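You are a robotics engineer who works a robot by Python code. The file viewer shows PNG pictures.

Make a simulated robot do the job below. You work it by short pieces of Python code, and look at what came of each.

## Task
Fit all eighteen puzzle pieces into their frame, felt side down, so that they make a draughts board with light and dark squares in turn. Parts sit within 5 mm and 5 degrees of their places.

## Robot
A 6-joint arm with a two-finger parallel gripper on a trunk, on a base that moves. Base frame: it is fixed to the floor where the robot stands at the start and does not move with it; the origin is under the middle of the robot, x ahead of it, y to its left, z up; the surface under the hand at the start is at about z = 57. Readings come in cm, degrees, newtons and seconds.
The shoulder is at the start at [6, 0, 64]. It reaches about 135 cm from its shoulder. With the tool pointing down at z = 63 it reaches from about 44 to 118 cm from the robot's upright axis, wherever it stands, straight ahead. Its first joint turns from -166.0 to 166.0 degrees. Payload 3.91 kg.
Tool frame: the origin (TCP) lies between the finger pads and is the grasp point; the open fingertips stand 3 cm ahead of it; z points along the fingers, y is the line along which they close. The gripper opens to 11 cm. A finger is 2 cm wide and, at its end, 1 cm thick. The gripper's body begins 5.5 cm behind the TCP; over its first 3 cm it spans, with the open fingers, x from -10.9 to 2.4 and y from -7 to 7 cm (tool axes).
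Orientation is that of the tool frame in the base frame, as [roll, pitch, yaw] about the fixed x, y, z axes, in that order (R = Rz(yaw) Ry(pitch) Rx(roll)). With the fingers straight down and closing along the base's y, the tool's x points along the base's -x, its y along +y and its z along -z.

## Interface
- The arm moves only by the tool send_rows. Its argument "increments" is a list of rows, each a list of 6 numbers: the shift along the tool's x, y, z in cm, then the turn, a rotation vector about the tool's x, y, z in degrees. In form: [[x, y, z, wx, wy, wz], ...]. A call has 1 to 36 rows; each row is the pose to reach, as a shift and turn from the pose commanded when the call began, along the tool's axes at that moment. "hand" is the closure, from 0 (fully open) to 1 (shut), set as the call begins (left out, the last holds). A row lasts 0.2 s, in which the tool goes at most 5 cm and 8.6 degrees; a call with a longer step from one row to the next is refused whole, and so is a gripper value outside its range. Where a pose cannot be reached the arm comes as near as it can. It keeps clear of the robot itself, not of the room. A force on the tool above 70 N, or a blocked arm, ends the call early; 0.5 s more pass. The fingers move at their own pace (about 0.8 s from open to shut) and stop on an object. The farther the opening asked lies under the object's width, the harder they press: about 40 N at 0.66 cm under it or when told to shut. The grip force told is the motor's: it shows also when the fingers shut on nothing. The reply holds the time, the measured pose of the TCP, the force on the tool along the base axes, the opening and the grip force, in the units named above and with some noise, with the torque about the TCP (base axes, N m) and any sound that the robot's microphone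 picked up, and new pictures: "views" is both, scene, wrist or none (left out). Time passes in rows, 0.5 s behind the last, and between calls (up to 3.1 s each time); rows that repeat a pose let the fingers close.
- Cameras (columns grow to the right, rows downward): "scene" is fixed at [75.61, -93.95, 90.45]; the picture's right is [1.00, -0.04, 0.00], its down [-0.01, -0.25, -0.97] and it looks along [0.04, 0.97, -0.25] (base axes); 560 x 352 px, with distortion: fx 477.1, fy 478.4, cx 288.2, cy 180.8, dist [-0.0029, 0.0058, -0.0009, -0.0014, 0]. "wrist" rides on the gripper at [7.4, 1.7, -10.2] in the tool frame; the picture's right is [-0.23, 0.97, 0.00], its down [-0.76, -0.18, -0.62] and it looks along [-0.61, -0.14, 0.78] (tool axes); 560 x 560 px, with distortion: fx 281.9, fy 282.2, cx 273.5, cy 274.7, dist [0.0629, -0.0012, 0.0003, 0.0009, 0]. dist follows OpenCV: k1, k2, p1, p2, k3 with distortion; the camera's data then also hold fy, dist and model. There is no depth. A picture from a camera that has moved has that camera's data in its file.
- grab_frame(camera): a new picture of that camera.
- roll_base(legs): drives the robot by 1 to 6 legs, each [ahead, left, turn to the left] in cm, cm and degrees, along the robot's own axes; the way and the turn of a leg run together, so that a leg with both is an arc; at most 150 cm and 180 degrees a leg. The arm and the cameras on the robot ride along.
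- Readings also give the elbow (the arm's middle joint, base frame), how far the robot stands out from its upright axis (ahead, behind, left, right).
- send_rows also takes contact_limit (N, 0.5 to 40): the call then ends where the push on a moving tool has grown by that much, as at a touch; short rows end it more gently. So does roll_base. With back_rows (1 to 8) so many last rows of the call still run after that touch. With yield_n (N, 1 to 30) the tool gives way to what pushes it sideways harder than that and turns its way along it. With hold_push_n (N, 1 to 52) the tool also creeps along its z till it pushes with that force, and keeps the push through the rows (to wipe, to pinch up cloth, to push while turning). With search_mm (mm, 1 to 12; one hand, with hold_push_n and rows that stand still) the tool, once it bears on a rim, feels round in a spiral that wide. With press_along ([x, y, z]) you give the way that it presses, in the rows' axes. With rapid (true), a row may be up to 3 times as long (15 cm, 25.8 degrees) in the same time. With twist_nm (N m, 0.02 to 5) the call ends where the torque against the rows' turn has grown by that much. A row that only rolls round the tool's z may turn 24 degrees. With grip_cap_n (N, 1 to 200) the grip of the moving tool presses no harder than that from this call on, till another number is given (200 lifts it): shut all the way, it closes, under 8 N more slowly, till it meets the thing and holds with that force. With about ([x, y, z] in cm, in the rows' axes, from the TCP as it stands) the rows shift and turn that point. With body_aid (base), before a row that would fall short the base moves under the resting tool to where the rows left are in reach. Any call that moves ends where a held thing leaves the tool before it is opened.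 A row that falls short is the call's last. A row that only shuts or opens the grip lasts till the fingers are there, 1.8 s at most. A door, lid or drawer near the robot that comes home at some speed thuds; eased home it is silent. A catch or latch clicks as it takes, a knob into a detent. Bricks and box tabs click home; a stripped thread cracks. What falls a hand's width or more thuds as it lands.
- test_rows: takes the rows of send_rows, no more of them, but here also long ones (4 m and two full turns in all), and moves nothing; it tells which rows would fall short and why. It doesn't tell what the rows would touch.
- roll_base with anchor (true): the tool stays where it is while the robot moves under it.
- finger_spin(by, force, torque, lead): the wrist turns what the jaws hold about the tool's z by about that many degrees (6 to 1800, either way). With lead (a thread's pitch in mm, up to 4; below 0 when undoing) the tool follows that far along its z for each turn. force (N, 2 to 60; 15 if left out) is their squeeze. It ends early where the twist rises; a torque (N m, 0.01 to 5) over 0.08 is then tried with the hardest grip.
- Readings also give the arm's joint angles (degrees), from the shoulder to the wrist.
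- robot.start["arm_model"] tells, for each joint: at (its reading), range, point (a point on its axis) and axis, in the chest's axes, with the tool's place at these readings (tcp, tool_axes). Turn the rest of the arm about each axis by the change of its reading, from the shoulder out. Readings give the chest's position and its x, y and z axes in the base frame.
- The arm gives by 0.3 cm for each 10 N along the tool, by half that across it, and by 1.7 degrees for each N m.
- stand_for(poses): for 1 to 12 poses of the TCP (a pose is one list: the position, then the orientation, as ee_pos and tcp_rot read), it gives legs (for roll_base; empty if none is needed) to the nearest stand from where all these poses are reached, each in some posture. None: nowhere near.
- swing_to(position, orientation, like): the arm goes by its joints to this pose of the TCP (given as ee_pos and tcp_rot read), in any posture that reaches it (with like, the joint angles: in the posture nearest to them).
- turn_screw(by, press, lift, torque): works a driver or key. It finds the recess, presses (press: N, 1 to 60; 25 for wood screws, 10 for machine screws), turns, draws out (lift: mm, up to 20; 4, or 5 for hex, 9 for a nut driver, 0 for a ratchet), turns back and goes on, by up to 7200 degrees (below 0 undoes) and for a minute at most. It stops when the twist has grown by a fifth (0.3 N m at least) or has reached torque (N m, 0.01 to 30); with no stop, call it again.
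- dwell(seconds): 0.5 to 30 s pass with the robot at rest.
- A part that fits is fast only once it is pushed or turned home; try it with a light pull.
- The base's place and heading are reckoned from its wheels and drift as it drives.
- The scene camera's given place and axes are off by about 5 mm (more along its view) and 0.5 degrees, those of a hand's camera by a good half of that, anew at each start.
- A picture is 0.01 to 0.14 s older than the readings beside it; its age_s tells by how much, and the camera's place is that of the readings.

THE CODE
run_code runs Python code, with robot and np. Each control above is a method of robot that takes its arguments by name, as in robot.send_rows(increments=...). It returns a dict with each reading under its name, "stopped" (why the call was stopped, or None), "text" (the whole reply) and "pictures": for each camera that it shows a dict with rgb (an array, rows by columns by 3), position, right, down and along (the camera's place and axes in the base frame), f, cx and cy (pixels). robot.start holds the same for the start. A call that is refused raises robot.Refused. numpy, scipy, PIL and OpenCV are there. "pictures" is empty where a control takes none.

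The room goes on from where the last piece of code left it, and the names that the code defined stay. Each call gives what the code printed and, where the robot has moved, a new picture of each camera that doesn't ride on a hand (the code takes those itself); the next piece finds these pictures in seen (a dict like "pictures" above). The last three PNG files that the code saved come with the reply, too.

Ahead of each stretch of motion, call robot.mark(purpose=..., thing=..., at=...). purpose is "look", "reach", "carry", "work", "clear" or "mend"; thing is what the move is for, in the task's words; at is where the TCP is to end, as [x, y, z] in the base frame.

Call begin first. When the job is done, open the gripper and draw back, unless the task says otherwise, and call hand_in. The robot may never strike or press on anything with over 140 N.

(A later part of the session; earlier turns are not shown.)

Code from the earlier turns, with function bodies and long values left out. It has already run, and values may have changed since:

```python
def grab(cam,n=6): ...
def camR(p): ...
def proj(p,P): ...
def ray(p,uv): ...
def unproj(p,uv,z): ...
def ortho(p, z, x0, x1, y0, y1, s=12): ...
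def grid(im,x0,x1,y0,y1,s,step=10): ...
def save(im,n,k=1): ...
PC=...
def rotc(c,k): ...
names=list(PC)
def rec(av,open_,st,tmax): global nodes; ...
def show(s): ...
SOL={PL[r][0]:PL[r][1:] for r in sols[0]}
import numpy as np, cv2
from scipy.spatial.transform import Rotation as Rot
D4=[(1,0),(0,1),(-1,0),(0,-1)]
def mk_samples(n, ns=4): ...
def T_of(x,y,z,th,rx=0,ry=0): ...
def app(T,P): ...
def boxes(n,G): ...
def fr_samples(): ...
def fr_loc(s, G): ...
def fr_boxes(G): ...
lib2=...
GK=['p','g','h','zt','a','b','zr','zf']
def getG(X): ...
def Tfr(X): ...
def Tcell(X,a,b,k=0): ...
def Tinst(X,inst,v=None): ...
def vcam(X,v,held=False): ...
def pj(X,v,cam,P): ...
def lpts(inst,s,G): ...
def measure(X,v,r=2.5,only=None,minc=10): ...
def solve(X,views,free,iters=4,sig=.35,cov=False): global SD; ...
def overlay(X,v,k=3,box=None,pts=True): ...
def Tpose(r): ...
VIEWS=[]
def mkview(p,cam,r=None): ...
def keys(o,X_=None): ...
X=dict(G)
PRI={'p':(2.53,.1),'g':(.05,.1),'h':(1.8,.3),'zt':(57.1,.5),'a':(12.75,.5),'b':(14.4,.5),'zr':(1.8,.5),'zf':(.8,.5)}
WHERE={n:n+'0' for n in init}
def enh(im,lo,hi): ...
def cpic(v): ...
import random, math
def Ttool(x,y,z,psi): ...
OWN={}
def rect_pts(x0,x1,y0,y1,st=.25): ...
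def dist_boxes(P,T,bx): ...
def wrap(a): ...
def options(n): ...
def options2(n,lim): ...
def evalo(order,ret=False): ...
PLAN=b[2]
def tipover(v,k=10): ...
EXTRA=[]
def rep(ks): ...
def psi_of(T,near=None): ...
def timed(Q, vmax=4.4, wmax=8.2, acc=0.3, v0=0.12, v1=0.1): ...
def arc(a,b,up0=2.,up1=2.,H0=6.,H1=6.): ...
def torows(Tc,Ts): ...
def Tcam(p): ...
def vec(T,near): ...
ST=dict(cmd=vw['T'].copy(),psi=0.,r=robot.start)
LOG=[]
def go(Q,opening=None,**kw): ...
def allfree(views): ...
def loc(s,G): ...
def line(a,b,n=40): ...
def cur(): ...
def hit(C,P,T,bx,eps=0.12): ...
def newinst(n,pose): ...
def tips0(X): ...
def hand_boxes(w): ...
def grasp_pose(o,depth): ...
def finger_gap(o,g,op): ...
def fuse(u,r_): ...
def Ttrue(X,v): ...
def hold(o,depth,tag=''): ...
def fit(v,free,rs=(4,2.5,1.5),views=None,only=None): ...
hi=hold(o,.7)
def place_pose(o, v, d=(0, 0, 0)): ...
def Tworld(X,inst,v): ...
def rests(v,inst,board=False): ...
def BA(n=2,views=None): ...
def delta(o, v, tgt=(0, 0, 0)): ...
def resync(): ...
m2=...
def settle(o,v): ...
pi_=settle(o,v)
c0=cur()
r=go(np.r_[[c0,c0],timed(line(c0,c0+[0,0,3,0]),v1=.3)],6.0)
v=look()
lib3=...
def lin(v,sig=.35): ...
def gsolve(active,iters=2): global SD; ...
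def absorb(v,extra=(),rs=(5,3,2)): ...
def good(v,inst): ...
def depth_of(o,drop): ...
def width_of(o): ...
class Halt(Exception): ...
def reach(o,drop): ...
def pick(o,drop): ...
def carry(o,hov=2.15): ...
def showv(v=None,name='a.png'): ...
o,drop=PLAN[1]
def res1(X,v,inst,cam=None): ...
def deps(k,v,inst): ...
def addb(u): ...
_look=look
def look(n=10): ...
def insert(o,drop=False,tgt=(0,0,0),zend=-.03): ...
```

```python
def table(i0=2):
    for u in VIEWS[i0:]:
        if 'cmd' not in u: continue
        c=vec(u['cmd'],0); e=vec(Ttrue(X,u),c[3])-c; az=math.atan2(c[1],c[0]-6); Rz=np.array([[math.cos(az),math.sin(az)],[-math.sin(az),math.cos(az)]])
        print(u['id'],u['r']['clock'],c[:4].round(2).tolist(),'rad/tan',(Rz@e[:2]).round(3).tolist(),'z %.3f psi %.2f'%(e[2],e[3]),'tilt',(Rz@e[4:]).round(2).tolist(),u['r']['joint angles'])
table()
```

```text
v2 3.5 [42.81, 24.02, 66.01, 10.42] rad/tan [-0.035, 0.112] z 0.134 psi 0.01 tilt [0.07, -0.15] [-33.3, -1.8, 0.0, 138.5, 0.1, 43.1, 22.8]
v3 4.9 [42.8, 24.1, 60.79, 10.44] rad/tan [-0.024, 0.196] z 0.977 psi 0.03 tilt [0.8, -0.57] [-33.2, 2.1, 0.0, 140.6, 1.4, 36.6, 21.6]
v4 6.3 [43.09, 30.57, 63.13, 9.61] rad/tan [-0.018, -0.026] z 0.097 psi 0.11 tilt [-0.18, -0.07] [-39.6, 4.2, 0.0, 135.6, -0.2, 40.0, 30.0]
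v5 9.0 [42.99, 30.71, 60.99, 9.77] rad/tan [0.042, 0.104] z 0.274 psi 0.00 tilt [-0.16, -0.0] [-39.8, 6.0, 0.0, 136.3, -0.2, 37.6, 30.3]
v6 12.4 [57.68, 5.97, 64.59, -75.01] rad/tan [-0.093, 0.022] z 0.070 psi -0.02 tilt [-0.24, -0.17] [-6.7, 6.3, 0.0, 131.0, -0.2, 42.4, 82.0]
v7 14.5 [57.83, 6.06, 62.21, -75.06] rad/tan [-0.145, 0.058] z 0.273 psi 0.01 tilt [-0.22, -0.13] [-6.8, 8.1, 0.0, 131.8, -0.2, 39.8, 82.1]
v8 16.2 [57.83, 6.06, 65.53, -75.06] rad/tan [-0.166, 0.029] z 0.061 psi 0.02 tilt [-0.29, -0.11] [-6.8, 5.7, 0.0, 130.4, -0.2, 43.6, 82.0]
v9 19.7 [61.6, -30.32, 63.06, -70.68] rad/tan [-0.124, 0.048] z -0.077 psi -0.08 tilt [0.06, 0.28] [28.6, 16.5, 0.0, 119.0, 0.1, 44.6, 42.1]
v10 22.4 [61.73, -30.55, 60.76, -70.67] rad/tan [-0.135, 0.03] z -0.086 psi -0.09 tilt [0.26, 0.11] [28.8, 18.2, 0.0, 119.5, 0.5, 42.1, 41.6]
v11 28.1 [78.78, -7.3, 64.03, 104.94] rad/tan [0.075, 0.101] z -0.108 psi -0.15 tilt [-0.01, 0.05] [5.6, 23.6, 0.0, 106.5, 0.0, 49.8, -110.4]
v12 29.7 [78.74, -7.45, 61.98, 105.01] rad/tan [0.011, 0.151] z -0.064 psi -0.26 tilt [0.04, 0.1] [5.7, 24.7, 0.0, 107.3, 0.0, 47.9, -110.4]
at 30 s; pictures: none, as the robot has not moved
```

```python
def nudge(o,tgt=(0,0,0),gain=1.,dz=0.):
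    d=delta(o,ST['v'],tgt); c0=cur(); e=c0+[gain*d[0],gain*d[1],dz,gain*d[3]]; hi=WHERE[o['n']]
    r=go([e],contact_limit=5)
    v=look(); measure(X,v,3,[hi]); print('slip px',np.median(np.abs(res1(X,v,hi))).round(2))
    absorb(v,rs=(3,2)); ST['v']=v; return delta(o,v,tgt)
d=nudge(o); table(11)
```

```text
M off its place (frame axes) x -0.050 y 0.067 z 0.020 turn -0.07 | tilt 0.07 -0.34
t 30.4 err [-0.04, 0.22, -0.1, 0.11, 0.17, 0.15] F [-0.5, -0.4, 0.7] w 2.44 23.5 | stopped: None
slip px 0.18
v13 corr [0.03, -0.04, -0.01, 0.03] {'fr': (97, 0.26), 'J0': (78, 0.16), 'Mh': (67, 0.13)}
M off its place (frame axes) x 0.022 y 0.031 z 0.001 turn 0.44 | tilt 0.10 -0.42
v11 28.1 [78.78, -7.3, 64.03, 104.94] rad/tan [0.062, 0.115] z -0.106 psi -0.15 tilt [-0.0, 0.05] [5.6, 23.6, 0.0, 106.5, 0.0, 49.8, -110.4]
v12 29.7 [78.74, -7.45, 61.98, 105.01] rad/tan [-0.002, 0.164] z -0.061 psi -0.26 tilt [0.04, 0.1] [5.7, 24.7, 0.0, 107.3, 0.0, 47.9, -110.4]
v13 30.4 [78.81, -7.5, 61.98, 105.09] rad/tan [-0.0, 0.188] z -0.082 psi 0.15 tilt [0.1, 0.12] [5.7, 24.8, 0.0, 107.1, 0.0, 48.0, -110.9]
at 30 s; pictures: scene
```

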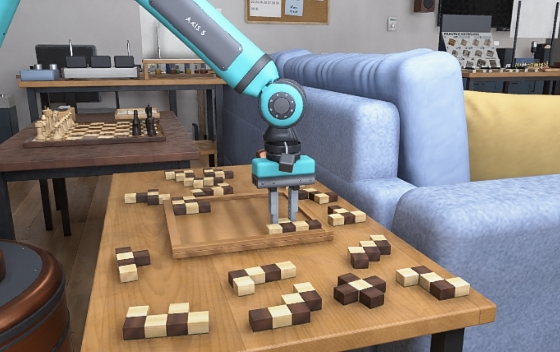

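```python
lib4=r'''
from scipy.optimize import minimize
CEN={n:np.mean(SOL[n][3],0) for n in names}; CEN['#']=np.array([0,9.])
EDG=[]
for (i,j),n in OWN.items():
    for a,b in D4:
        m=OWN.get((i+a,j+b),'rim')
        if m==n or (m!='rim' and a+b<0): continue
        for s in (-.5,.5): EDG.append((n,m,np.array([i+a/2-b*s,j+b/2+a*s]),np.array([a,b])))
def placed(): return [n for n in names if WHERE[n][1]=='1']
def gapsys(free,use):
    A=[];c=[];tag=[]
    for n,m,P,nn in EDG:
        if n not in use or (m!='rim' and m not in use): continue
        row=np.zeros(3*len(free)); g0=(X['a']-5*X['p']+X['g']) if m=='rim' else 2*X['g']; g0=min(g0,.11)
        for q,sg in ((n,-1),(m,1)):
            if q=='rim': continue
            r=(P-CEN[q])*X['p']; co=sg*np.array([nn[0],nn[1],np.radians(1)*(-r[1]*nn[0]+r[0]*nn[1])])
            if q in free: row[3*free.index(q):3*free.index(q)+3]=co
            else: g0+=co@[X[WHERE[q]+'.'+k] for k in 'xyt']
        if row.any() or not free: A.append(row);c.append(g0);tag.append(n+m[0])
    return np.array(A),np.array(c),tag
def soft(A,c,x0,reg,tau=.025):
    W=np.tile([1,1,.08**2*4],len(x0)//3)*reg
    def f(x):
        e=np.exp(np.minimum(-(A@x+c)/tau,30)); return e.sum()+(W*(x-x0)**2).sum(), -A.T@e/tau+2*W*(x-x0)
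    return minimize(f,x0,jac=True,method='L-BFGS-B',options=dict(ftol=1e-14,gtol=1e-10)).x
def target(n):
    free=[m for m in names if m not in placed()]; A,c,tag=gapsys(free,set(names)|{'#'})
    x=soft(A,c,np.zeros(3*len(free)),2.); gp=A@x+c; t=x[3*free.index(n):3*free.index(n)+3]
    A1,c1,tag1=gapsys([n],set(placed())|{'#',n})
    ti=soft(A1,c1,t,1.,.035) if len(c1) else t
    ti=t+np.clip(ti-t,[-.1,-.1,-.1],[.1,.1,.1])
    print('target',t.round(3),'least gap left %.3f %s'%(gp.min(),tag[gp.argmin()]),'way in',ti.round(3),('gap %.3f'%(A1@ti+c1).min()) if len(c1) else '')
    return t,ti
def offs(o,v):
    n=o['n']; k,a,b,_=SOL[n]; m=np.r_[np.mean(PC[n][0],0)*X['p'],-X['h']*.6]
    Tw=Tworld(X,WHERE[n],v); Tt=Tcell(X,a,b,k); df=Tfr(X)[:3,:3].T@(app(Tw,m)-app(Tt,m))
    return np.r_[df[:2],wrap(math.degrees(math.atan2(Tw[1,0],Tw[0,0])-math.atan2(Tt[1,0],Tt[0,0])))],df[2]
def worst(n,e):
    r=(np.array(SOL[n][3])-CEN[n])*X['p']; r=np.concatenate([r+np.array(s)*1.3 for s in ((1,1),(1,-1),(-1,1),(-1,-1))]); t=np.radians(e[2])
    return float(np.abs(np.c_[e[0]-t*r[:,1],e[1]+t*r[:,0]]).max())
def insert(o,zend=.03,limit=3):
    n=o['n']; t,ti=target(n); ST['tgt']=t; d=delta(o,ST['v'],t); c0=cur(); hi=WHERE[n]
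    sh=np.r_[Tfr(X)[:2,:2]@(ti-t)[:2],0,(ti-t)[2]]
    a=c0+[d[0],d[1],-.05,d[3]]+sh; e=c0+d+[0,0,zend,0]; k=max(2,int(np.ceil((a[2]-e[2])/.48)))
    rows=line(a,e+sh,k+1); rows[-1]-=sh
    r=go(rows,contact_limit=limit)
    if r['stopped']:
        T=Ttool(*rows[min(len(rows)-1,np.abs(rows[:,2]-r['ee_pos'][2]).argmin())]); ST['cmd']=T; resync()
    v=look(); measure(X,v,3,[hi]); print('slip px',np.median(np.abs(res1(X,v,hi))).round(2))
    absorb(v); ST['v']=v; delta(o,v,t); e_,z=offs(o,v); print('worst corner error %.3f'%worst(n,e_-t)); return worst(n,e_-t),z
def release(o,extra=.9):
    n=o['n']; pi_=settle(o,ST['v']); a=[X[k] for k in keys(pi_)]; c0=cur()
    robot.mark(purpose='clear',thing='puzzle piece '+n,at=(c0[:3]+[0,0,3]).round(1).tolist())
    r=go(np.r_[[c0,c0],timed(line(c0,c0+[0,0,3,0]),v1=.3)],width_of(o)+extra)
    v=look(); absorb(v,[pi_]); ST['v']=v; print(n,'held at',np.round(a,3),'lies at',np.round([X[k] for k in keys(pi_)],3))
    if not good(v,pi_): raise Halt('placed piece not as expected')
'''
exec(lib4)
s3=lib3[lib3.index('def pick'):lib3.index('def showv')].replace("width_of(o)-.5","width_of(o)-.7").replace("    r=go(rows)\n","    r=go(np.r_[rows,rows[-1:]] if len(rows)<36 else rows)\n")
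exec(s3)
try:
    release(o); showv(name='c.png')
    o,drop=PLAN[2]; target(o['n'])
    reach(o,drop); showv(name='b.png'); pick(o,drop); d=carry(o)
finally: showv()
```

```text
t 32.2 err [-0.07, 0.26, -0.01, 0.11, 0.17, 0.15] F [0.1, -0.5, 0.4] w 3.44 0.0 | stopped: None
v14 corr [-0.06, -0.04, 0.02, 0.01] {'fr': (109, 0.21), 'J0': (103, 0.12), 'M1': (73, 0.12)}
M held at [0.024 0.024 0.436] lies at [ 0.057 -0.     0.472]
target [-0.02   0.004  0.013] least gap left 0.083 MH way in [-0.02  -0.096  0.098] gap 0.204
== reach I [ 87.55  16.04  60.71 116.09] [('I', 0.36), ('fr', 2.64), ('H', 7.96)]
t 35.5 err [-0.24, 0.12, 0.15, 0.11, -0.13, 0.05] F [0.5, -0.3, 0.5] w 4.5 0.1 | stopped: None
v15 corr [0.06, 0.03, -0.01, -0.02] {'fr': (77, 0.17), 'I0': (62, 0.15)}
t 37.0 err [-0.13, -0.05, 0.1, -0.19, -0.04, 0.31] F [-1.0, -0.1, -0.5] w 4.5 0.0 | stopped: None
t 37.5 err [-0.14, -0.07, 0.01, 0.01, 0.32, 0.26] F [-0.2, 0.4, 1.6] w 2.41 24.2 | stopped: None
v16 corr [0.01, 0.07, 0.04, -0.03] {'fr': (66, 0.21), 'Ih': (58, 0.2)}
held [-0.15, 0.0, -0.11, 0.12, 0.11, 0.33] depth 1.16
t 39.8 err [-0.1, -0.03, 0.18, 0.32, -0.1, -0.03] F [-0.3, -0.2, -0.8] w 2.38 39.1 | stopped: None
slip px 0.22
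v17 corr [-0.0, -0.01, 0.01, -0.03] {'fr': (88, 0.27), 'E0': (10, 0.15), 'F1': (87, 0.27), 'G0': (26, 0.26), 'Ih': (54, 0.19)}
I off its place (frame axes) x -0.092 y -0.007 z 2.374 turn 0.28 | tilt 0.06 -0.41
at 40 s; pictures: scene, c.png, b.png, a.png
```

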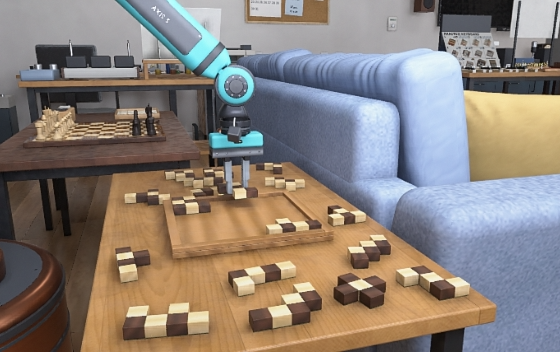

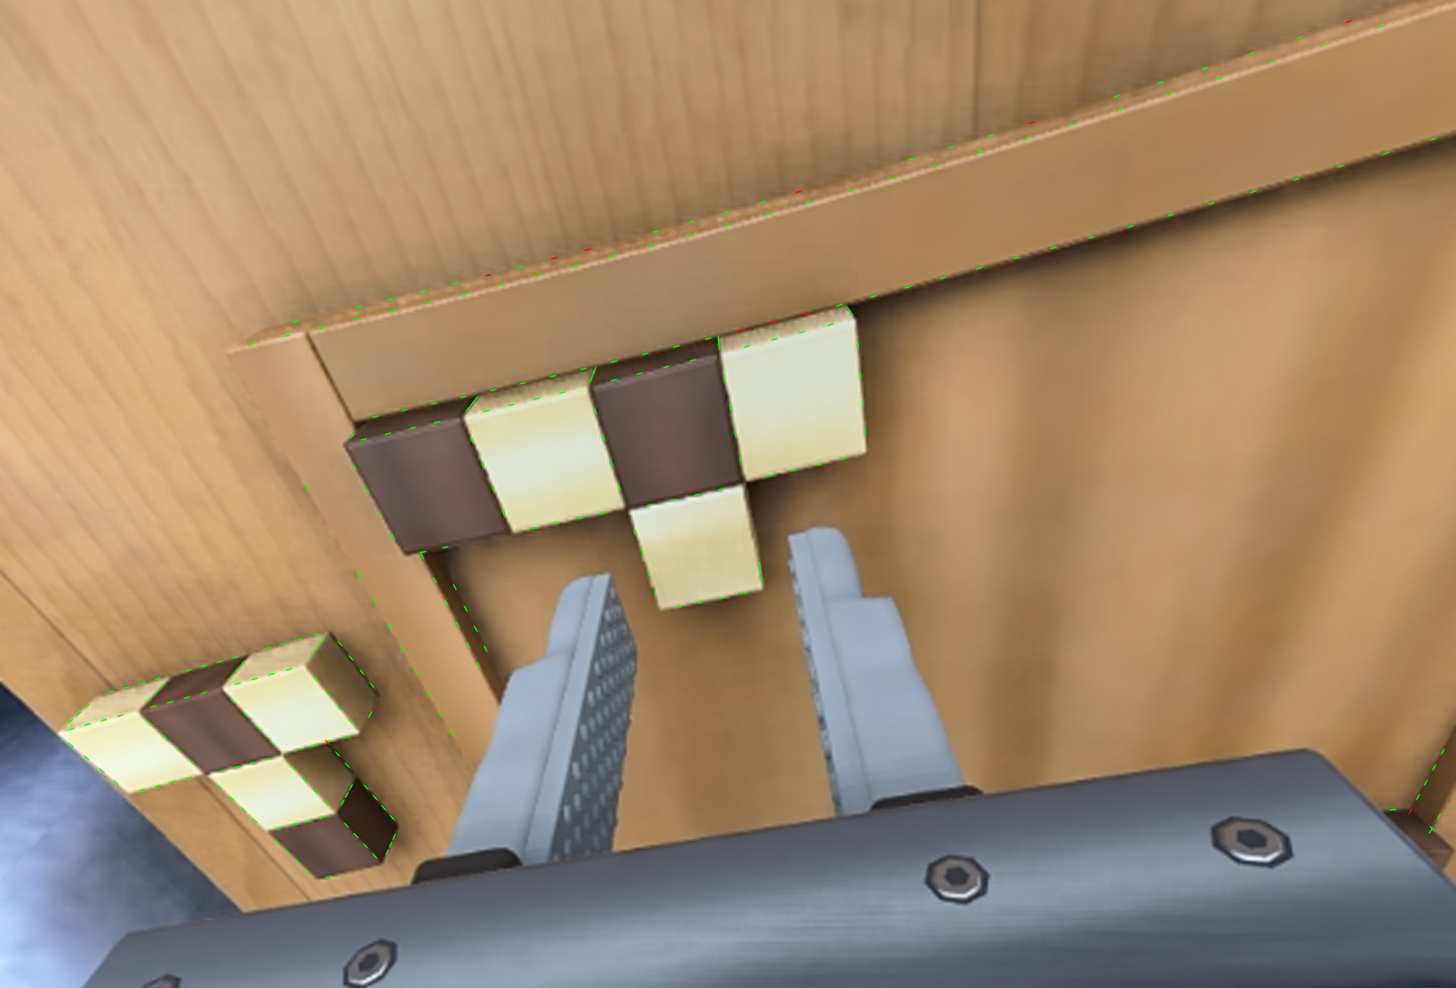

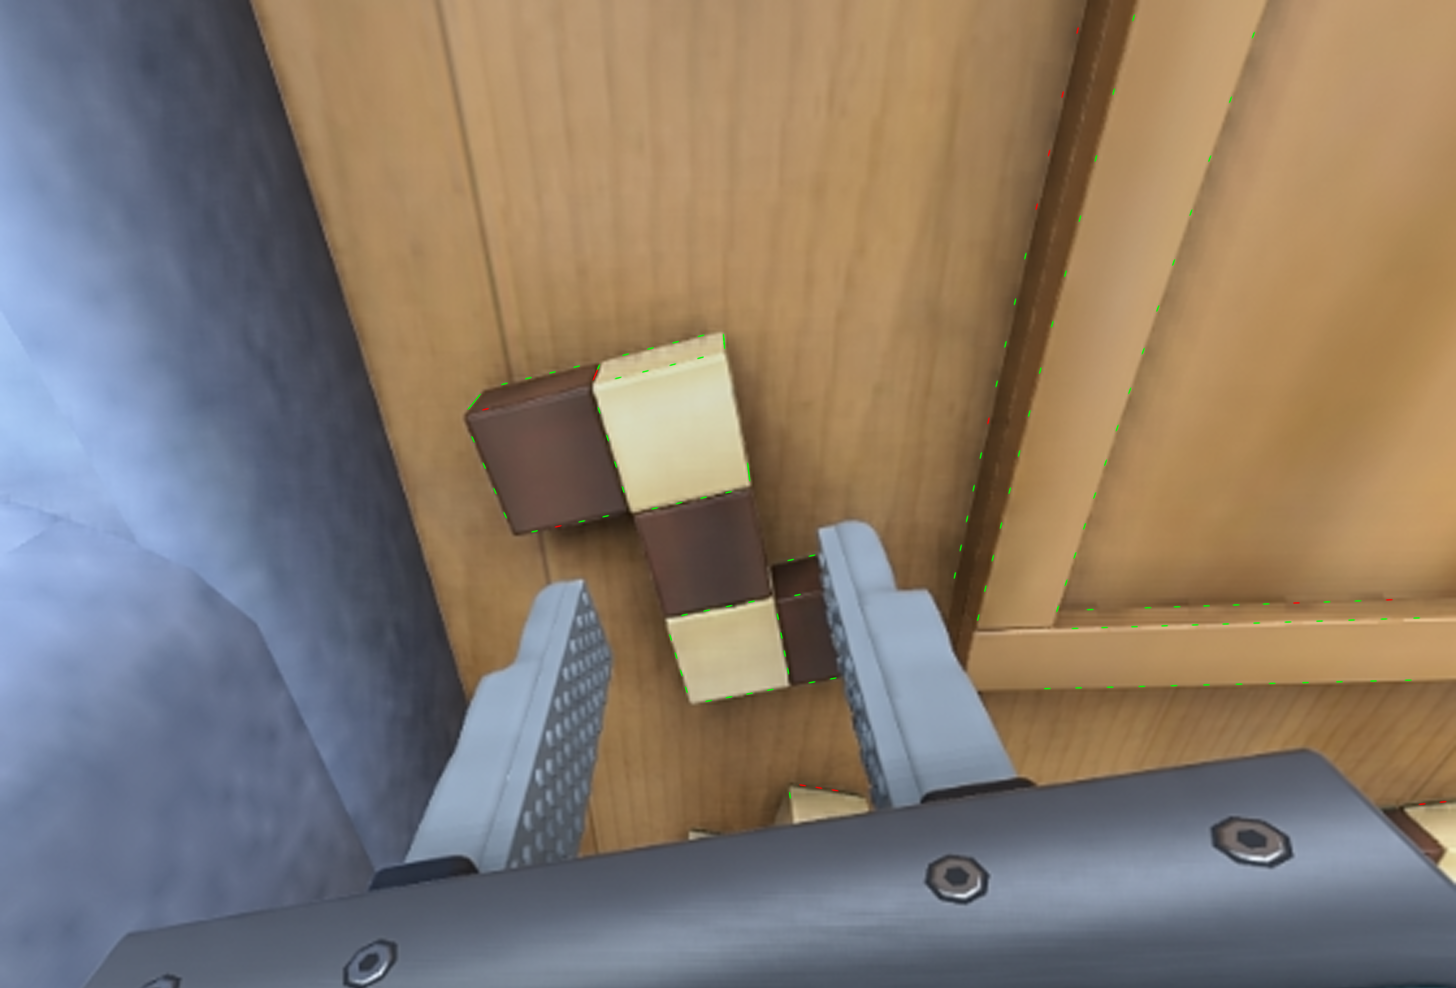

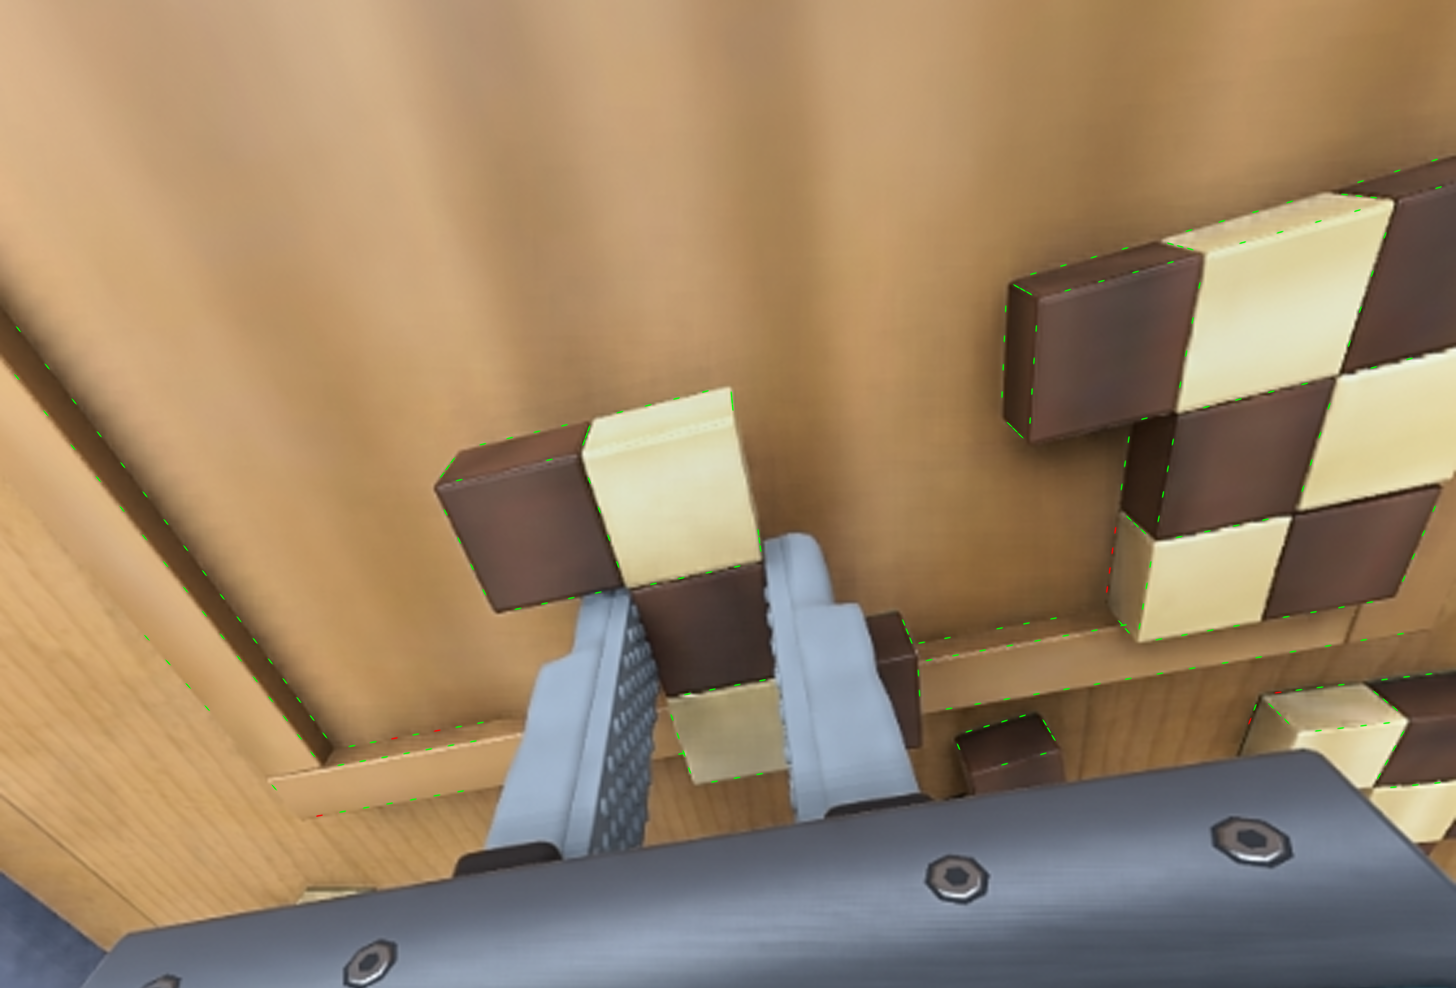

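```python
e,z=insert(o); showv(); table(15)
```

```text
target [-0.021  0.004  0.015] least gap left 0.079 MH way in [-0.021 -0.096  0.1  ] gap 0.204
I off its place (frame axes) x -0.092 y -0.007 z 2.374 turn 0.28 | tilt 0.06 -0.41
t 41.8 err [-0.08, 0.11, 0.18, -0.02, 0.39, 0.1] F [0.6, -1.1, 1.2] w 2.38 39.3 | stopped: stopped in row 6: the force on the tool changed by as much as was asked; the commanded pose now lies on the row's line, as far along as the tool got
slip px 0.19
v18 corr [0.05, -0.06, -0.02, 0.05] {'fr': (88, 0.31), 'F1': (68, 0.27), 'Ih': (56, 0.16)}
I off its place (frame axes) x 0.113 y 0.082 z -0.013 turn -0.20 | tilt 0.11 0.04
worst corner error 0.148
v15 35.5 [87.55, 16.04, 63.06, 116.09] rad/tan [-0.122, 0.195] z 0.129 psi 0.15 tilt [-0.06, 0.1] [-11.3, 31.8, 0.0, 93.4, -0.1, 54.7, -104.9]
v16 37.5 [87.66, 15.86, 60.53, 115.79] rad/tan [-0.116, 0.045] z 0.070 psi -0.03 tilt [0.32, 0.21] [-10.9, 33.2, 0.0, 94.1, 0.4, 52.6, -105.0]
v17 39.8 [69.15, 8.89, 63.94, 104.88] rad/tan [-0.099, -0.003] z 0.219 psi 0.24 tilt [-0.09, 0.04] [-8.1, 16.0, 0.0, 118.0, -0.2, 45.8, -96.8]
v18 41.8 [69.22, 8.92, 61.77, 104.62] rad/tan [0.025, 0.065] z -0.004 psi 0.01 tilt [0.36, 0.05] [-8.0, 17.8, 0.0, 118.7, 0.4, 43.4, -96.9]
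at 42 s; pictures: scene, a.png
```

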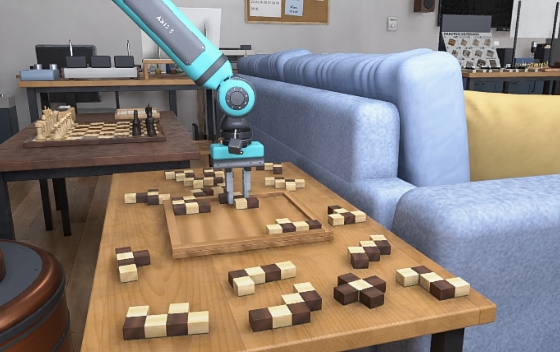

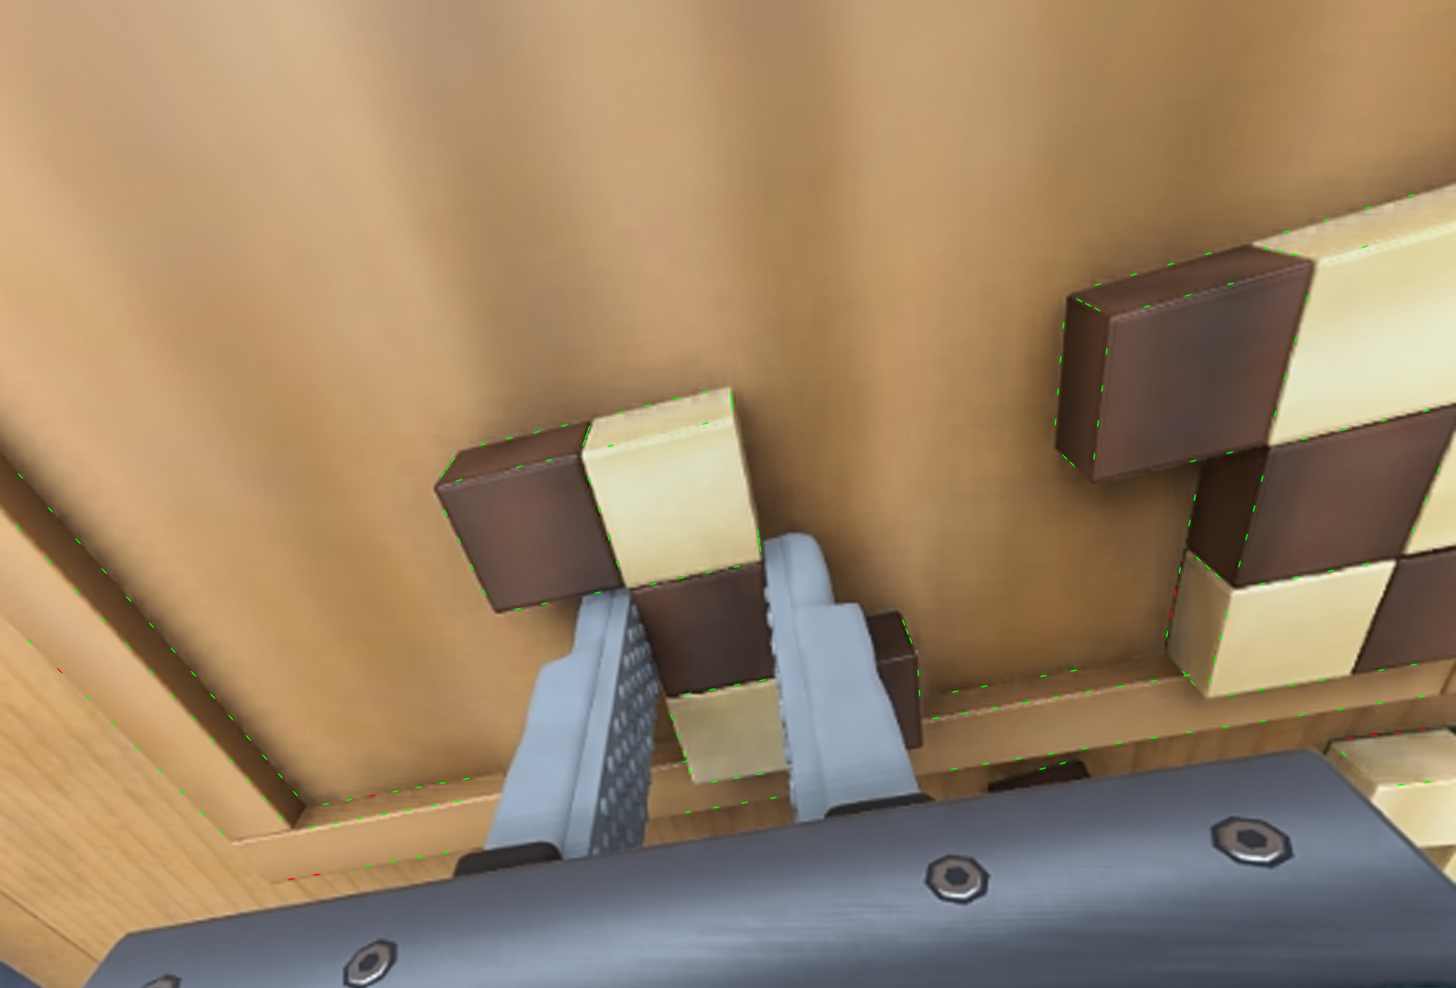

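```python
AM=robot.start['arm_model']; JI=[0,1,3,4,5,6]
def fk(q,r):
    T=np.eye(4); T[:3,:3]=np.array(r['chest axes']).T; T[:3,3]=r['chest position']; ax=[];pt=[]
    for j in JI:
        a=np.array(AM['axis'][j]); a/=np.linalg.norm(a); p=np.array(AM['point'][j]); ax.append(T[:3,:3]@a); pt.append(app(T,p))
        D=np.eye(4); D[:3,:3]=Rot.from_rotvec(a*np.radians(q[j]-AM['at'][j])).as_matrix(); D[:3,3]=p-D[:3,:3]@p; T=T@D
    E=np.eye(4); E[:3,:3]=np.array(AM['tool_axes']).T; E[:3,3]=AM['tcp']; T=T@E
    J=np.array([np.r_[np.cross(a,T[:3,3]-p)*np.pi/180,a] for a,p in zip(ax,pt)]).T
    return T,J
def err6(T,C): return np.r_[T[:3,3]-C[:3,3],np.degrees(Rot.from_matrix(T[:3,:3]@C[:3,:3].T).as_rotvec())]
def jtable(i0=2):
    for u in VIEWS[i0:]:
        if 'cmd' not in u: continue
        r=u['r']; T,J=fk(r['joint angles'],r); e=err6(Ttrue(X,u),u['cmd'])
        print(u['id'],r['clock'],'dq',np.linalg.solve(J,e).round(2).tolist(),'q',[r['joint angles'][j] for j in JI],'fk-true',err6(T,Ttrue(X,u)).round(2).tolist(),r['ft_torque'])
jtable(); print(fk(r['joint angles'],ST['r'])[1].round(2)); print(ST['r']['text'])
```

```text
v2 3.5 dq [-0.11, -0.19, 0.02, 0.09, 0.02, 0.02] q [-33.3, -1.8, 138.5, 0.1, 43.1, 22.8] fk-true [-0.32, -0.08, 0.22, 0.05, -0.11, -0.0] [0.01, 0.05, 0.0]
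v3 4.9 dq [0.13, -1.12, -0.19, 1.32, 0.76, -1.19] q [-33.2, 2.1, 140.6, 1.4, 36.6, 21.6] fk-true [-0.29, -0.02, 0.24, 0.16, -0.21, 0.01] [0.67, 0.17, 0.07]
v4 6.3 dq [-0.04, -0.12, 0.01, -0.29, 0.04, 0.14] q [-39.6, 4.2, 135.6, -0.2, 40.0, 30.0] fk-true [-0.28, -0.03, 0.34, 0.12, -0.12, 0.02] [0.02, 0.07, 0.0]
v5 9.0 dq [-0.19, -0.22, -0.15, -0.25, 0.37, 0.39] q [-39.8, 6.0, 136.3, -0.2, 37.6, 30.3] fk-true [-0.19, -0.14, 0.32, 0.09, -0.11, -0.1] [0.02, -0.01, 0.01]
v6 12.4 dq [-0.12, -0.18, 0.13, -0.36, -0.12, 0.41] q [-6.7, 6.3, 131.0, -0.2, 42.4, 82.0] fk-true [-0.21, -0.1, 0.06, 0.17, -0.13, -0.11] [-0.01, 0.02, 0.01]
v7 14.5 dq [-0.15, -0.36, 0.11, -0.34, 0.13, 0.41] q [-6.8, 8.1, 131.8, -0.2, 39.8, 82.1] fk-true [-0.21, -0.11, 0.08, 0.16, -0.18, -0.08] [-0.02, 0.02, 0.0]
v8 16.2 dq [-0.15, -0.21, 0.21, -0.41, -0.11, 0.43] q [-6.8, 5.7, 130.4, -0.2, 43.6, 82.0] fk-true [-0.15, -0.07, 0.12, 0.22, -0.19, -0.0] [0.01, 0.0, -0.02]
v9 19.7 dq [-0.03, 0.04, 0.06, 0.07, 0.18, 0.06] q [28.6, 16.5, 119.0, 0.1, 44.6, 42.1] fk-true [-0.38, -0.02, 0.07, 0.07, -0.16, -0.01] [0.0, 0.0, -0.03]
v10 22.4 dq [0.05, -0.0, 0.14, 0.37, -0.02, -0.23] q [28.8, 18.2, 119.5, 0.5, 42.1, 41.6] fk-true [-0.25, -0.06, 0.14, 0.07, -0.3, -0.0] [0.0, -0.03, -0.01]
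v11 28.1 dq [-0.1, 0.12, -0.05, -0.01, -0.01, 0.25] q [5.6, 23.6, 106.5, 0.0, 49.8, -110.4] fk-true [-0.25, 0.05, 0.21, 0.08, -0.08, 0.02] [0.01, -0.01, 0.01]
v12 29.7 dq [-0.12, 0.06, -0.02, 0.05, 0.07, 0.35] q [5.7, 24.7, 107.3, 0.0, 47.9, -110.4] fk-true [-0.23, 0.03, 0.2, 0.03, -0.13, -0.05] [0.03, 0.0, -0.01]
v13 30.4 dq [-0.12, 0.07, -0.02, 0.14, 0.07, -0.12] q [5.7, 24.8, 107.1, 0.0, 48.0, -110.9] fk-true [-0.15, 0.04, 0.25, -0.04, -0.14, -0.04] [-0.01, 0.05, -0.02]
v14 32.2 dq [-0.13, -0.06, 0.13, 0.16, 0.17, -0.14] q [5.7, 22.9, 106.2, 0.0, 50.9, -111.0] fk-true [-0.19, 0.03, 0.31, -0.06, -0.16, 0.04] [-0.04, 0.0, -0.01]
v15 35.5 dq [-0.15, -0.14, 0.08, -0.07, 0.15, 0.04] q [-11.3, 31.8, 93.4, -0.1, 54.7, -104.9] fk-true [-0.34, -0.16, 0.27, 0.03, -0.09, 0.02] [-0.04, 0.02, 0.0]
v16 37.5 dq [0.05, -0.07, 0.04, 0.4, 0.24, -0.27] q [-10.9, 33.2, 94.1, 0.4, 52.6, -105.0] fk-true [-0.31, -0.25, 0.27, 0.07, -0.21, -0.11] [-0.07, -0.04, 0.05]
v17 39.8 dq [-0.03, -0.21, 0.01, -0.12, 0.24, -0.13] q [-8.1, 16.0, 118.0, -0.2, 45.8, -96.8] fk-true [-0.22, -0.03, 0.19, 0.02, -0.21, -0.08] [-0.01, 0.02, 0.01]
v18 41.8 dq [0.06, 0.04, -0.05, 0.52, 0.07, -0.45] q [-8.0, 17.8, 118.7, 0.4, 43.4, -96.9] fk-true [-0.25, -0.08, 0.09, -0.02, -0.13, -0.02] [0.02, 0.02, 0.01]
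[[ 0.11  0.03 -0.98 -0.03 -0.36  0.  ]
 [-0.9   0.   -0.12  0.24 -0.04  0.  ]
 [-0.   -0.91 -0.72 -0.   -0.    0.  ]
 [-0.   -0.12 -0.12  0.69 -0.12  0.  ]
 [ 0.    0.99  0.99  0.08  0.99 -0.  ]
 [-1.    0.    0.   -0.72 -0.   -1.  ]]
clock: 41.8
ee_pos: [69.14, 9.03, 61.77]
tcp_rot: [180.0, 0.4, -75.4]
ft_force: [0.6, -1.1, 1.2]
ft_torque: [0.02, 0.02, 0.01]
grip_width: 2.38
finger_force: 39.3
joint angles: [-8.0, 17.8, 0.0, 118.7, 0.4, 43.4, -96.9]
elbow: [28.44, 3.16, 119.01]
joints allow a turn about the tool's z of: [270.0, -70.0]
robot x, y, heading: [0.15, 0.06, 0.1]
stands out: [75.7, 30.5, 30.5, 30.5]
chest position: [6.24, 0.03, 63.79]
chest axes: [[1.0, 0.0, -0.004], [0.0, 1.0, -0.0004], [0.004, 0.0004, 1.0]]
stopped in row 6: the force on the tool changed by as much as was asked; the commanded pose now lies on the row's line, as far along as the tool got
at 42 s; pictures: none, as the robot has not moved
```

```python
def nudge(o,gain=1.,dz=None,tgt=None):
    t=ST['tgt'] if tgt is None else tgt; n=o['n']; d=delta(o,ST['v'],t); c0=cur()
    if dz is None: dz=float(np.clip(d[2]+.05,-.1,.08))
    e=c0+[gain*d[0],gain*d[1],dz,gain*d[3]]; hi=WHERE[n]
    r=go([e],contact_limit=5)
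    v=look(); measure(X,v,3,[hi]); print('slip px',np.median(np.abs(res1(X,v,hi))).round(2))
    absorb(v,rs=(3,2)); ST['v']=v; delta(o,v,t); e_,z=offs(o,v); print('worst corner error %.3f'%worst(n,e_-t)); return worst(n,e_-t),z
e,z=nudge(o,.9); table(17)
for C,r_ in LOG: print(r_['clock'],[r_['joint angles'][j] for j in (4,6)],err6(Tpose(r_),C).round(2).tolist())
```

```text
I off its place (frame axes) x 0.113 y 0.082 z -0.013 turn -0.20 | tilt 0.11 0.04
t 42.4 err [0.04, 0.03, -0.0, -0.21, 0.39, 0.1] F [0.5, 0.4, -0.2] w 2.38 39.2 | stopped: None
slip px 0.19
v19 corr [0.0, 0.06, -0.01, 0.01] {'fr': (81, 0.34), 'F1': (67, 0.19), 'Ih': (57, 0.16)}
I off its place (frame axes) x 0.056 y 0.044 z 0.031 turn -0.23 | tilt 0.18 0.10
worst corner error 0.094
v17 39.8 [69.15, 8.89, 63.94, 104.88] rad/tan [-0.101, -0.009] z 0.222 psi 0.24 tilt [-0.09, 0.04] [-8.1, 16.0, 0.0, 118.0, -0.2, 45.8, -96.8]
v18 41.8 [69.22, 8.92, 61.77, 104.62] rad/tan [0.023, 0.058] z -0.001 psi 0.01 tilt [0.36, 0.05] [-8.0, 17.8, 0.0, 118.7, 0.4, 43.4, -96.9]
v19 42.4 [69.12, 8.82, 61.83, 104.81] rad/tan [0.08, 0.094] z -0.023 psi -0.22 tilt [0.41, -0.0] [-7.9, 17.7, 0.0, 118.7, 0.5, 43.4, -97.0]
3.5 [0.1, 22.8] [-0.07, 0.06, 0.18, 0.12, -0.08, -0.02]
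4.9 [1.4, 21.6] [-0.12, 0.14, 0.95, 1.02, -0.01, 0.06]
6.3 [-0.2, 30.0] [-0.04, 0.01, 0.07, -0.07, -0.21, 0.09]
7.9 [-0.1, 30.2] [-0.07, 0.1, 0.28, 0.03, -0.2, -0.07]
9.0 [-0.2, 30.3] [-0.11, 0.15, 0.2, -0.08, -0.12, -0.07]
12.4 [-0.2, 82.0] [-0.05, 0.1, 0.0, -0.26, -0.17, -0.09]
14.5 [-0.2, 82.1] [-0.13, 0.02, 0.32, -0.26, -0.17, -0.04]
16.2 [-0.2, 82.0] [-0.12, 0.04, 0.0, -0.26, -0.17, -0.04]
19.7 [0.1, 42.1] [0.0, 0.16, -0.08, 0.34, 0.23, -0.12]
21.2 [0.2, 41.9] [0.02, 0.13, -0.19, 0.34, 0.23, -0.13]
22.4 [0.5, 41.6] [-0.14, 0.02, -0.12, 0.32, 0.0, -0.13]
28.1 [0.0, -110.4] [0.09, 0.14, -0.12, -0.0, -0.0, -0.14]
29.7 [0.0, -110.4] [0.03, 0.04, -0.05, -0.0, 0.0, -0.31]
30.4 [0.0, -110.9] [-0.04, 0.22, -0.1, 0.17, 0.15, 0.11]
32.2 [0.0, -111.0] [-0.07, 0.26, -0.01, 0.17, 0.15, 0.11]
35.5 [-0.1, -104.9] [-0.24, 0.12, 0.15, -0.13, 0.05, 0.11]
37.0 [-0.2, -104.5] [-0.13, -0.05, 0.1, -0.04, 0.31, -0.19]
37.5 [0.4, -105.0] [-0.14, -0.07, 0.01, 0.32, 0.26, 0.01]
39.8 [-0.2, -96.8] [-0.1, -0.03, 0.18, -0.1, -0.03, 0.32]
41.8 [0.4, -96.9] [-0.08, 0.11, 0.18, 0.39, 0.1, -0.02]
42.4 [0.5, -97.0] [0.04, 0.03, -0.0, 0.39, 0.1, -0.21]
at 42 s; pictures: scene
```

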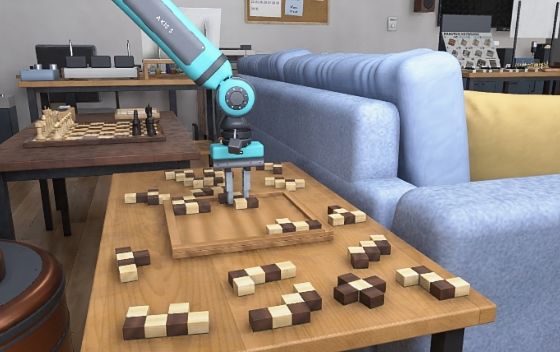

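```python
e,z=nudge(o,1.0); table(19)
if e<.055:
    try:
        release(o); showv(name='c.png')
        o,drop=PLAN[3]; target(o['n'])
        reach(o,drop); showv(name='b.png'); pick(o,drop); d=carry(o)
    finally: showv()
```

```text
I off its place (frame axes) x 0.056 y 0.044 z 0.031 turn -0.23 | tilt 0.18 0.10
t 43.1 err [0.07, 0.06, -0.07, 0.04, 0.14, 0.25] F [0.3, -0.2, 0.9] w 2.38 38.7 | stopped: None
slip px 0.19
v20 corr [-0.06, -0.01, 0.05, 0.05] {'fr': (70, 0.28), 'F1': (70, 0.2), 'Ih': (58, 0.18)}
I off its place (frame axes) x -0.071 y -0.039 z 0.049 turn 0.35 | tilt 0.02 0.05
worst corner error 0.073
v19 42.4 [69.12, 8.82, 61.83, 104.81] rad/tan [0.086, 0.096] z -0.029 psi -0.22 tilt [0.41, -0.0] [-7.9, 17.7, 0.0, 118.7, 0.5, 43.4, -97.0]
v20 43.1 [69.06, 8.76, 61.85, 105.06] rad/tan [0.048, 0.05] z -0.027 psi 0.12 tilt [0.33, 0.14] [-7.8, 17.6, 0.0, 118.8, 0.5, 43.4, -97.6]
at 43 s; pictures: scene
```

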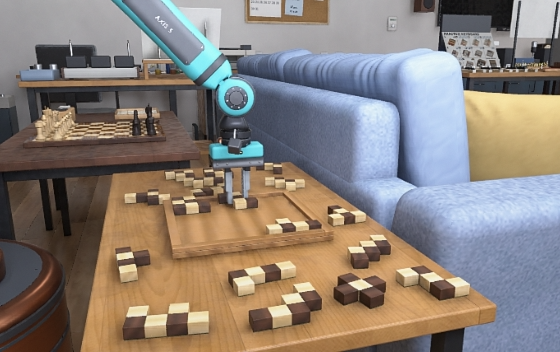

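```python
def room(n=None,e_=None):
    # least gap left for the pieces still to come, if n stays at offset e_
    if n:
        old=WHERE[n]; WHERE[n]=n+'1tmp'
        for k,val in zip('xyt',e_): X[n+'1tmp.'+k]=val
    try:
        free=[m for m in names if m not in placed()]
        if not free: return 1.,''
        A,c,tag=gapsys(free,set(names)|{'#'}); gp=A@soft(A,c,np.zeros(3*len(free)),2.)+c
        mine=np.array([(n in t) if n else True for t in tag])
        if not mine.any(): return 1.,''
        j=np.where(mine,gp,9).argmin(); return round(float(gp[j]),3),tag[j]
    finally:
        if n:
            WHERE[n]=old
            for k in 'xyt': del X[n+'1tmp.'+k]
rm=room(o['n'],offs(o,ST['v'])[0]); print(rm)
if rm[0]>.065:
    try:
        release(o); showv(name='c.png')
        o,drop=PLAN[3]; target(o['n'])
        reach(o,drop); showv(name='b.png'); pick(o,drop); d=carry(o)
    finally: showv()
```

```text
(0.062, 'CI')
at 43 s; pictures: none, as the robot has not moved
```

```python
e,z=nudge(o,.75,dz=0); table(20); rm=room(o['n'],offs(o,ST['v'])[0]); print(rm); rep(keys('F1')+keys('M1'))
```

```text
I off its place (frame axes) x -0.071 y -0.039 z 0.049 turn 0.35 | tilt 0.02 0.05
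t 43.8 err [0.1, 0.03, -0.12, 0.3, 0.14, 0.25] F [-0.7, 0.2, -1.1] w 2.38 39.1 | stopped: None
slip px 0.2
v21 corr [-0.05, -0.03, 0.07, 0.03] {'fr': (67, 0.33), 'F1': (72, 0.16), 'Ih': (57, 0.19)}
I off its place (frame axes) x -0.020 y -0.064 z 0.020 turn 0.33 | tilt 0.01 0.06
worst corner error 0.089
v20 43.1 [69.06, 8.76, 61.85, 105.06] rad/tan [0.053, 0.054] z -0.034 psi 0.11 tilt [0.32, 0.14] [-7.8, 17.6, 0.0, 118.8, 0.5, 43.4, -97.6]
v21 43.8 [69.08, 8.8, 61.85, 104.8] rad/tan [0.074, -0.004] z -0.059 psi 0.35 tilt [0.32, 0.16] [-7.8, 17.7, 0.0, 118.8, 0.4, 43.4, -97.5]
(0.054, 'CI')
{'F1.x': (-0.077, 0.016), 'F1.y': (0.023, 0.015), 'F1.t': (0.097, 0.114), 'M1.x': (0.067, 0.023), 'M1.y': (0.001, 0.019), 'M1.t': (0.445, 0.214)}
at 44 s; pictures: scene
```

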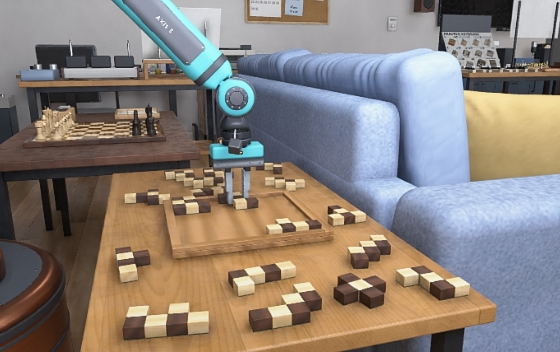

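```python
def wait(o,s=.6):
    n=o['n']; t=ST['tgt']; r=robot.dwell(seconds=s); ST['r']=r; LOG.append((ST['cmd'].copy(),r))
    v=look(); absorb(v,rs=(3,2)); ST['v']=v; delta(o,v,t); e_,z=offs(o,v); print('worst corner error %.3f'%worst(n,e_-t),room(n,e_)); return worst(n,e_-t),z
e,z=wait(o,.8); table(20)
```

```text
v22 corr [-0.04, -0.03, 0.07, 0.03] {'fr': (65, 0.34), 'F1': (71, 0.16), 'Ih': (58, 0.18)}
I off its place (frame axes) x -0.016 y -0.061 z 0.025 turn 0.32 | tilt 0.01 0.07
worst corner error 0.086 (0.056, 'CI')
v20 43.1 [69.06, 8.76, 61.85, 105.06] rad/tan [0.058, 0.058] z -0.040 psi 0.11 tilt [0.32, 0.15] [-7.8, 17.6, 0.0, 118.8, 0.5, 43.4, -97.6]
v21 43.8 [69.08, 8.8, 61.85, 104.8] rad/tan [0.078, -0.0] z -0.066 psi 0.35 tilt [0.32, 0.16] [-7.8, 17.7, 0.0, 118.8, 0.4, 43.4, -97.5]
v22 44.6 [69.08, 8.8, 61.85, 104.8] rad/tan [0.08, 0.001] z -0.058 psi 0.34 tilt [0.32, 0.15] [-7.8, 17.7, 0.0, 118.8, 0.5, 43.4, -97.5]
at 45 s; pictures: scene
```

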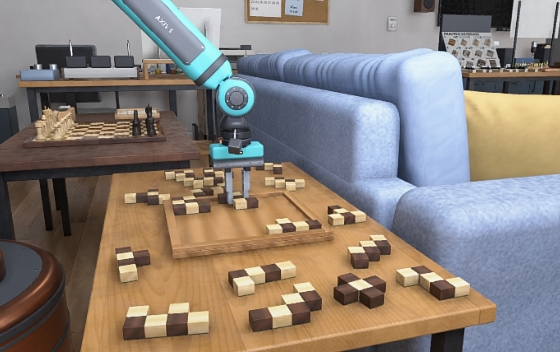

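```python
e_,z=offs(o,ST['v'])
e,z=nudge(o,1.,dz=0,tgt=np.array([e_[0],0.0,e_[2]-.1])); table(22); rm=room(o['n'],offs(o,ST['v'])[0]); print(rm)
if rm[0]>.062:
    try:
        release(o); showv(name='c.png')
        o,drop=PLAN[3]; target(o['n'])
        reach(o,drop); showv(name='b.png'); pick(o,drop); d=carry(o)
    finally: showv()
```

```text
I off its place (frame axes) x -0.016 y -0.061 z 0.025 turn 0.32 | tilt 0.01 0.07
t 45.6 err [0.06, 0.01, -0.07, 0.3, 0.14, 0.24] F [-0.5, 0.2, -0.1] w 2.38 39.7 | stopped: None
slip px 0.2
v23 corr [-0.03, -0.04, 0.05, 0.04] {'fr': (85, 0.27), 'F1': (71, 0.19), 'Ih': (57, 0.2)}
I off its place (frame axes) x -0.049 y -0.020 z 0.082 turn 0.30 | tilt 0.03 0.03
worst corner error 0.038
v22 44.6 [69.08, 8.8, 61.85, 104.8] rad/tan [0.082, 0.005] z -0.062 psi 0.34 tilt [0.32, 0.15] [-7.8, 17.7, 0.0, 118.8, 0.5, 43.4, -97.5]
v23 45.6 [69.07, 8.86, 61.85, 104.7] rad/tan [0.05, -0.019] z -0.004 psi 0.41 tilt [0.29, 0.13] [-7.9, 17.6, 0.0, 118.8, 0.5, 43.5, -97.5]
(0.073, 'CI')
t 47.6 err [-0.03, 0.18, -0.09, -0.0, 0.26, 0.17] F [0.1, 0.1, 0.3] w 3.39 0.1 | stopped: None
v24 corr [0.04, -0.04, -0.02, -0.01] {'fr': (87, 0.24), 'E0': (9, 0.12), 'F1': (82, 0.17), 'G0': (33, 0.29), 'I1': (62, 0.13)}
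I held at [-0.05  -0.021  0.301] lies at [-0.025  0.02  -0.118]
target [-0.007  0.015  0.055] least gap left 0.078 MH way in [ 0.089 -0.085 -0.017] gap 0.199
== reach J [ 91.53   1.98  60.7  109.8 ] [('J', 0.36), ('fr', 2.98), ('M', 7.54)]
t 49.9 err [-0.01, -0.02, 0.02, -0.1, 0.19, 0.07] F [0.3, 0.3, 0.3] w 4.48 0.0 | stopped: None
v25 corr [0.03, -0.06, -0.03, -0.0] {'fr': (52, 0.26), 'J0': (86, 0.11)}
t 51.4 err [0.01, -0.04, -0.12, -0.2, 0.22, -0.03] F [-0.1, 1.0, 0.3] w 4.48 0.1 | stopped: None
t 52.0 err [-0.04, -0.03, -0.09, -0.2, 0.19, 0.07] F [-0.1, 0.6, 0.3] w 2.4 24.1 | stopped: None
v26 corr [0.02, 0.0, -0.02, -0.01] {'fr': (50, 0.27), 'Jh': (75, 0.12)}
held [0.17, -0.0, -0.15, -0.08, -0.04, 0.19] depth 1.20
Traceback (most recent call last):
  File "code37", line 8, in <module>
    reach(o,drop); showv(name='b.png'); pick(o,drop); d=carry(o)
                                                        ~~~~~^^^
Halt: would fall short: row 25, 26, 27 (row 25: joint 6 at its end (1 is at the shoulder); short by 0.4 cm and 116.0 degrees; another posture of the arm reaches the last pose; with body_aid the robot looks for a place from which the rows are in reach)
at 52 s; pictures: scene, c.png, b.png, a.png
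```

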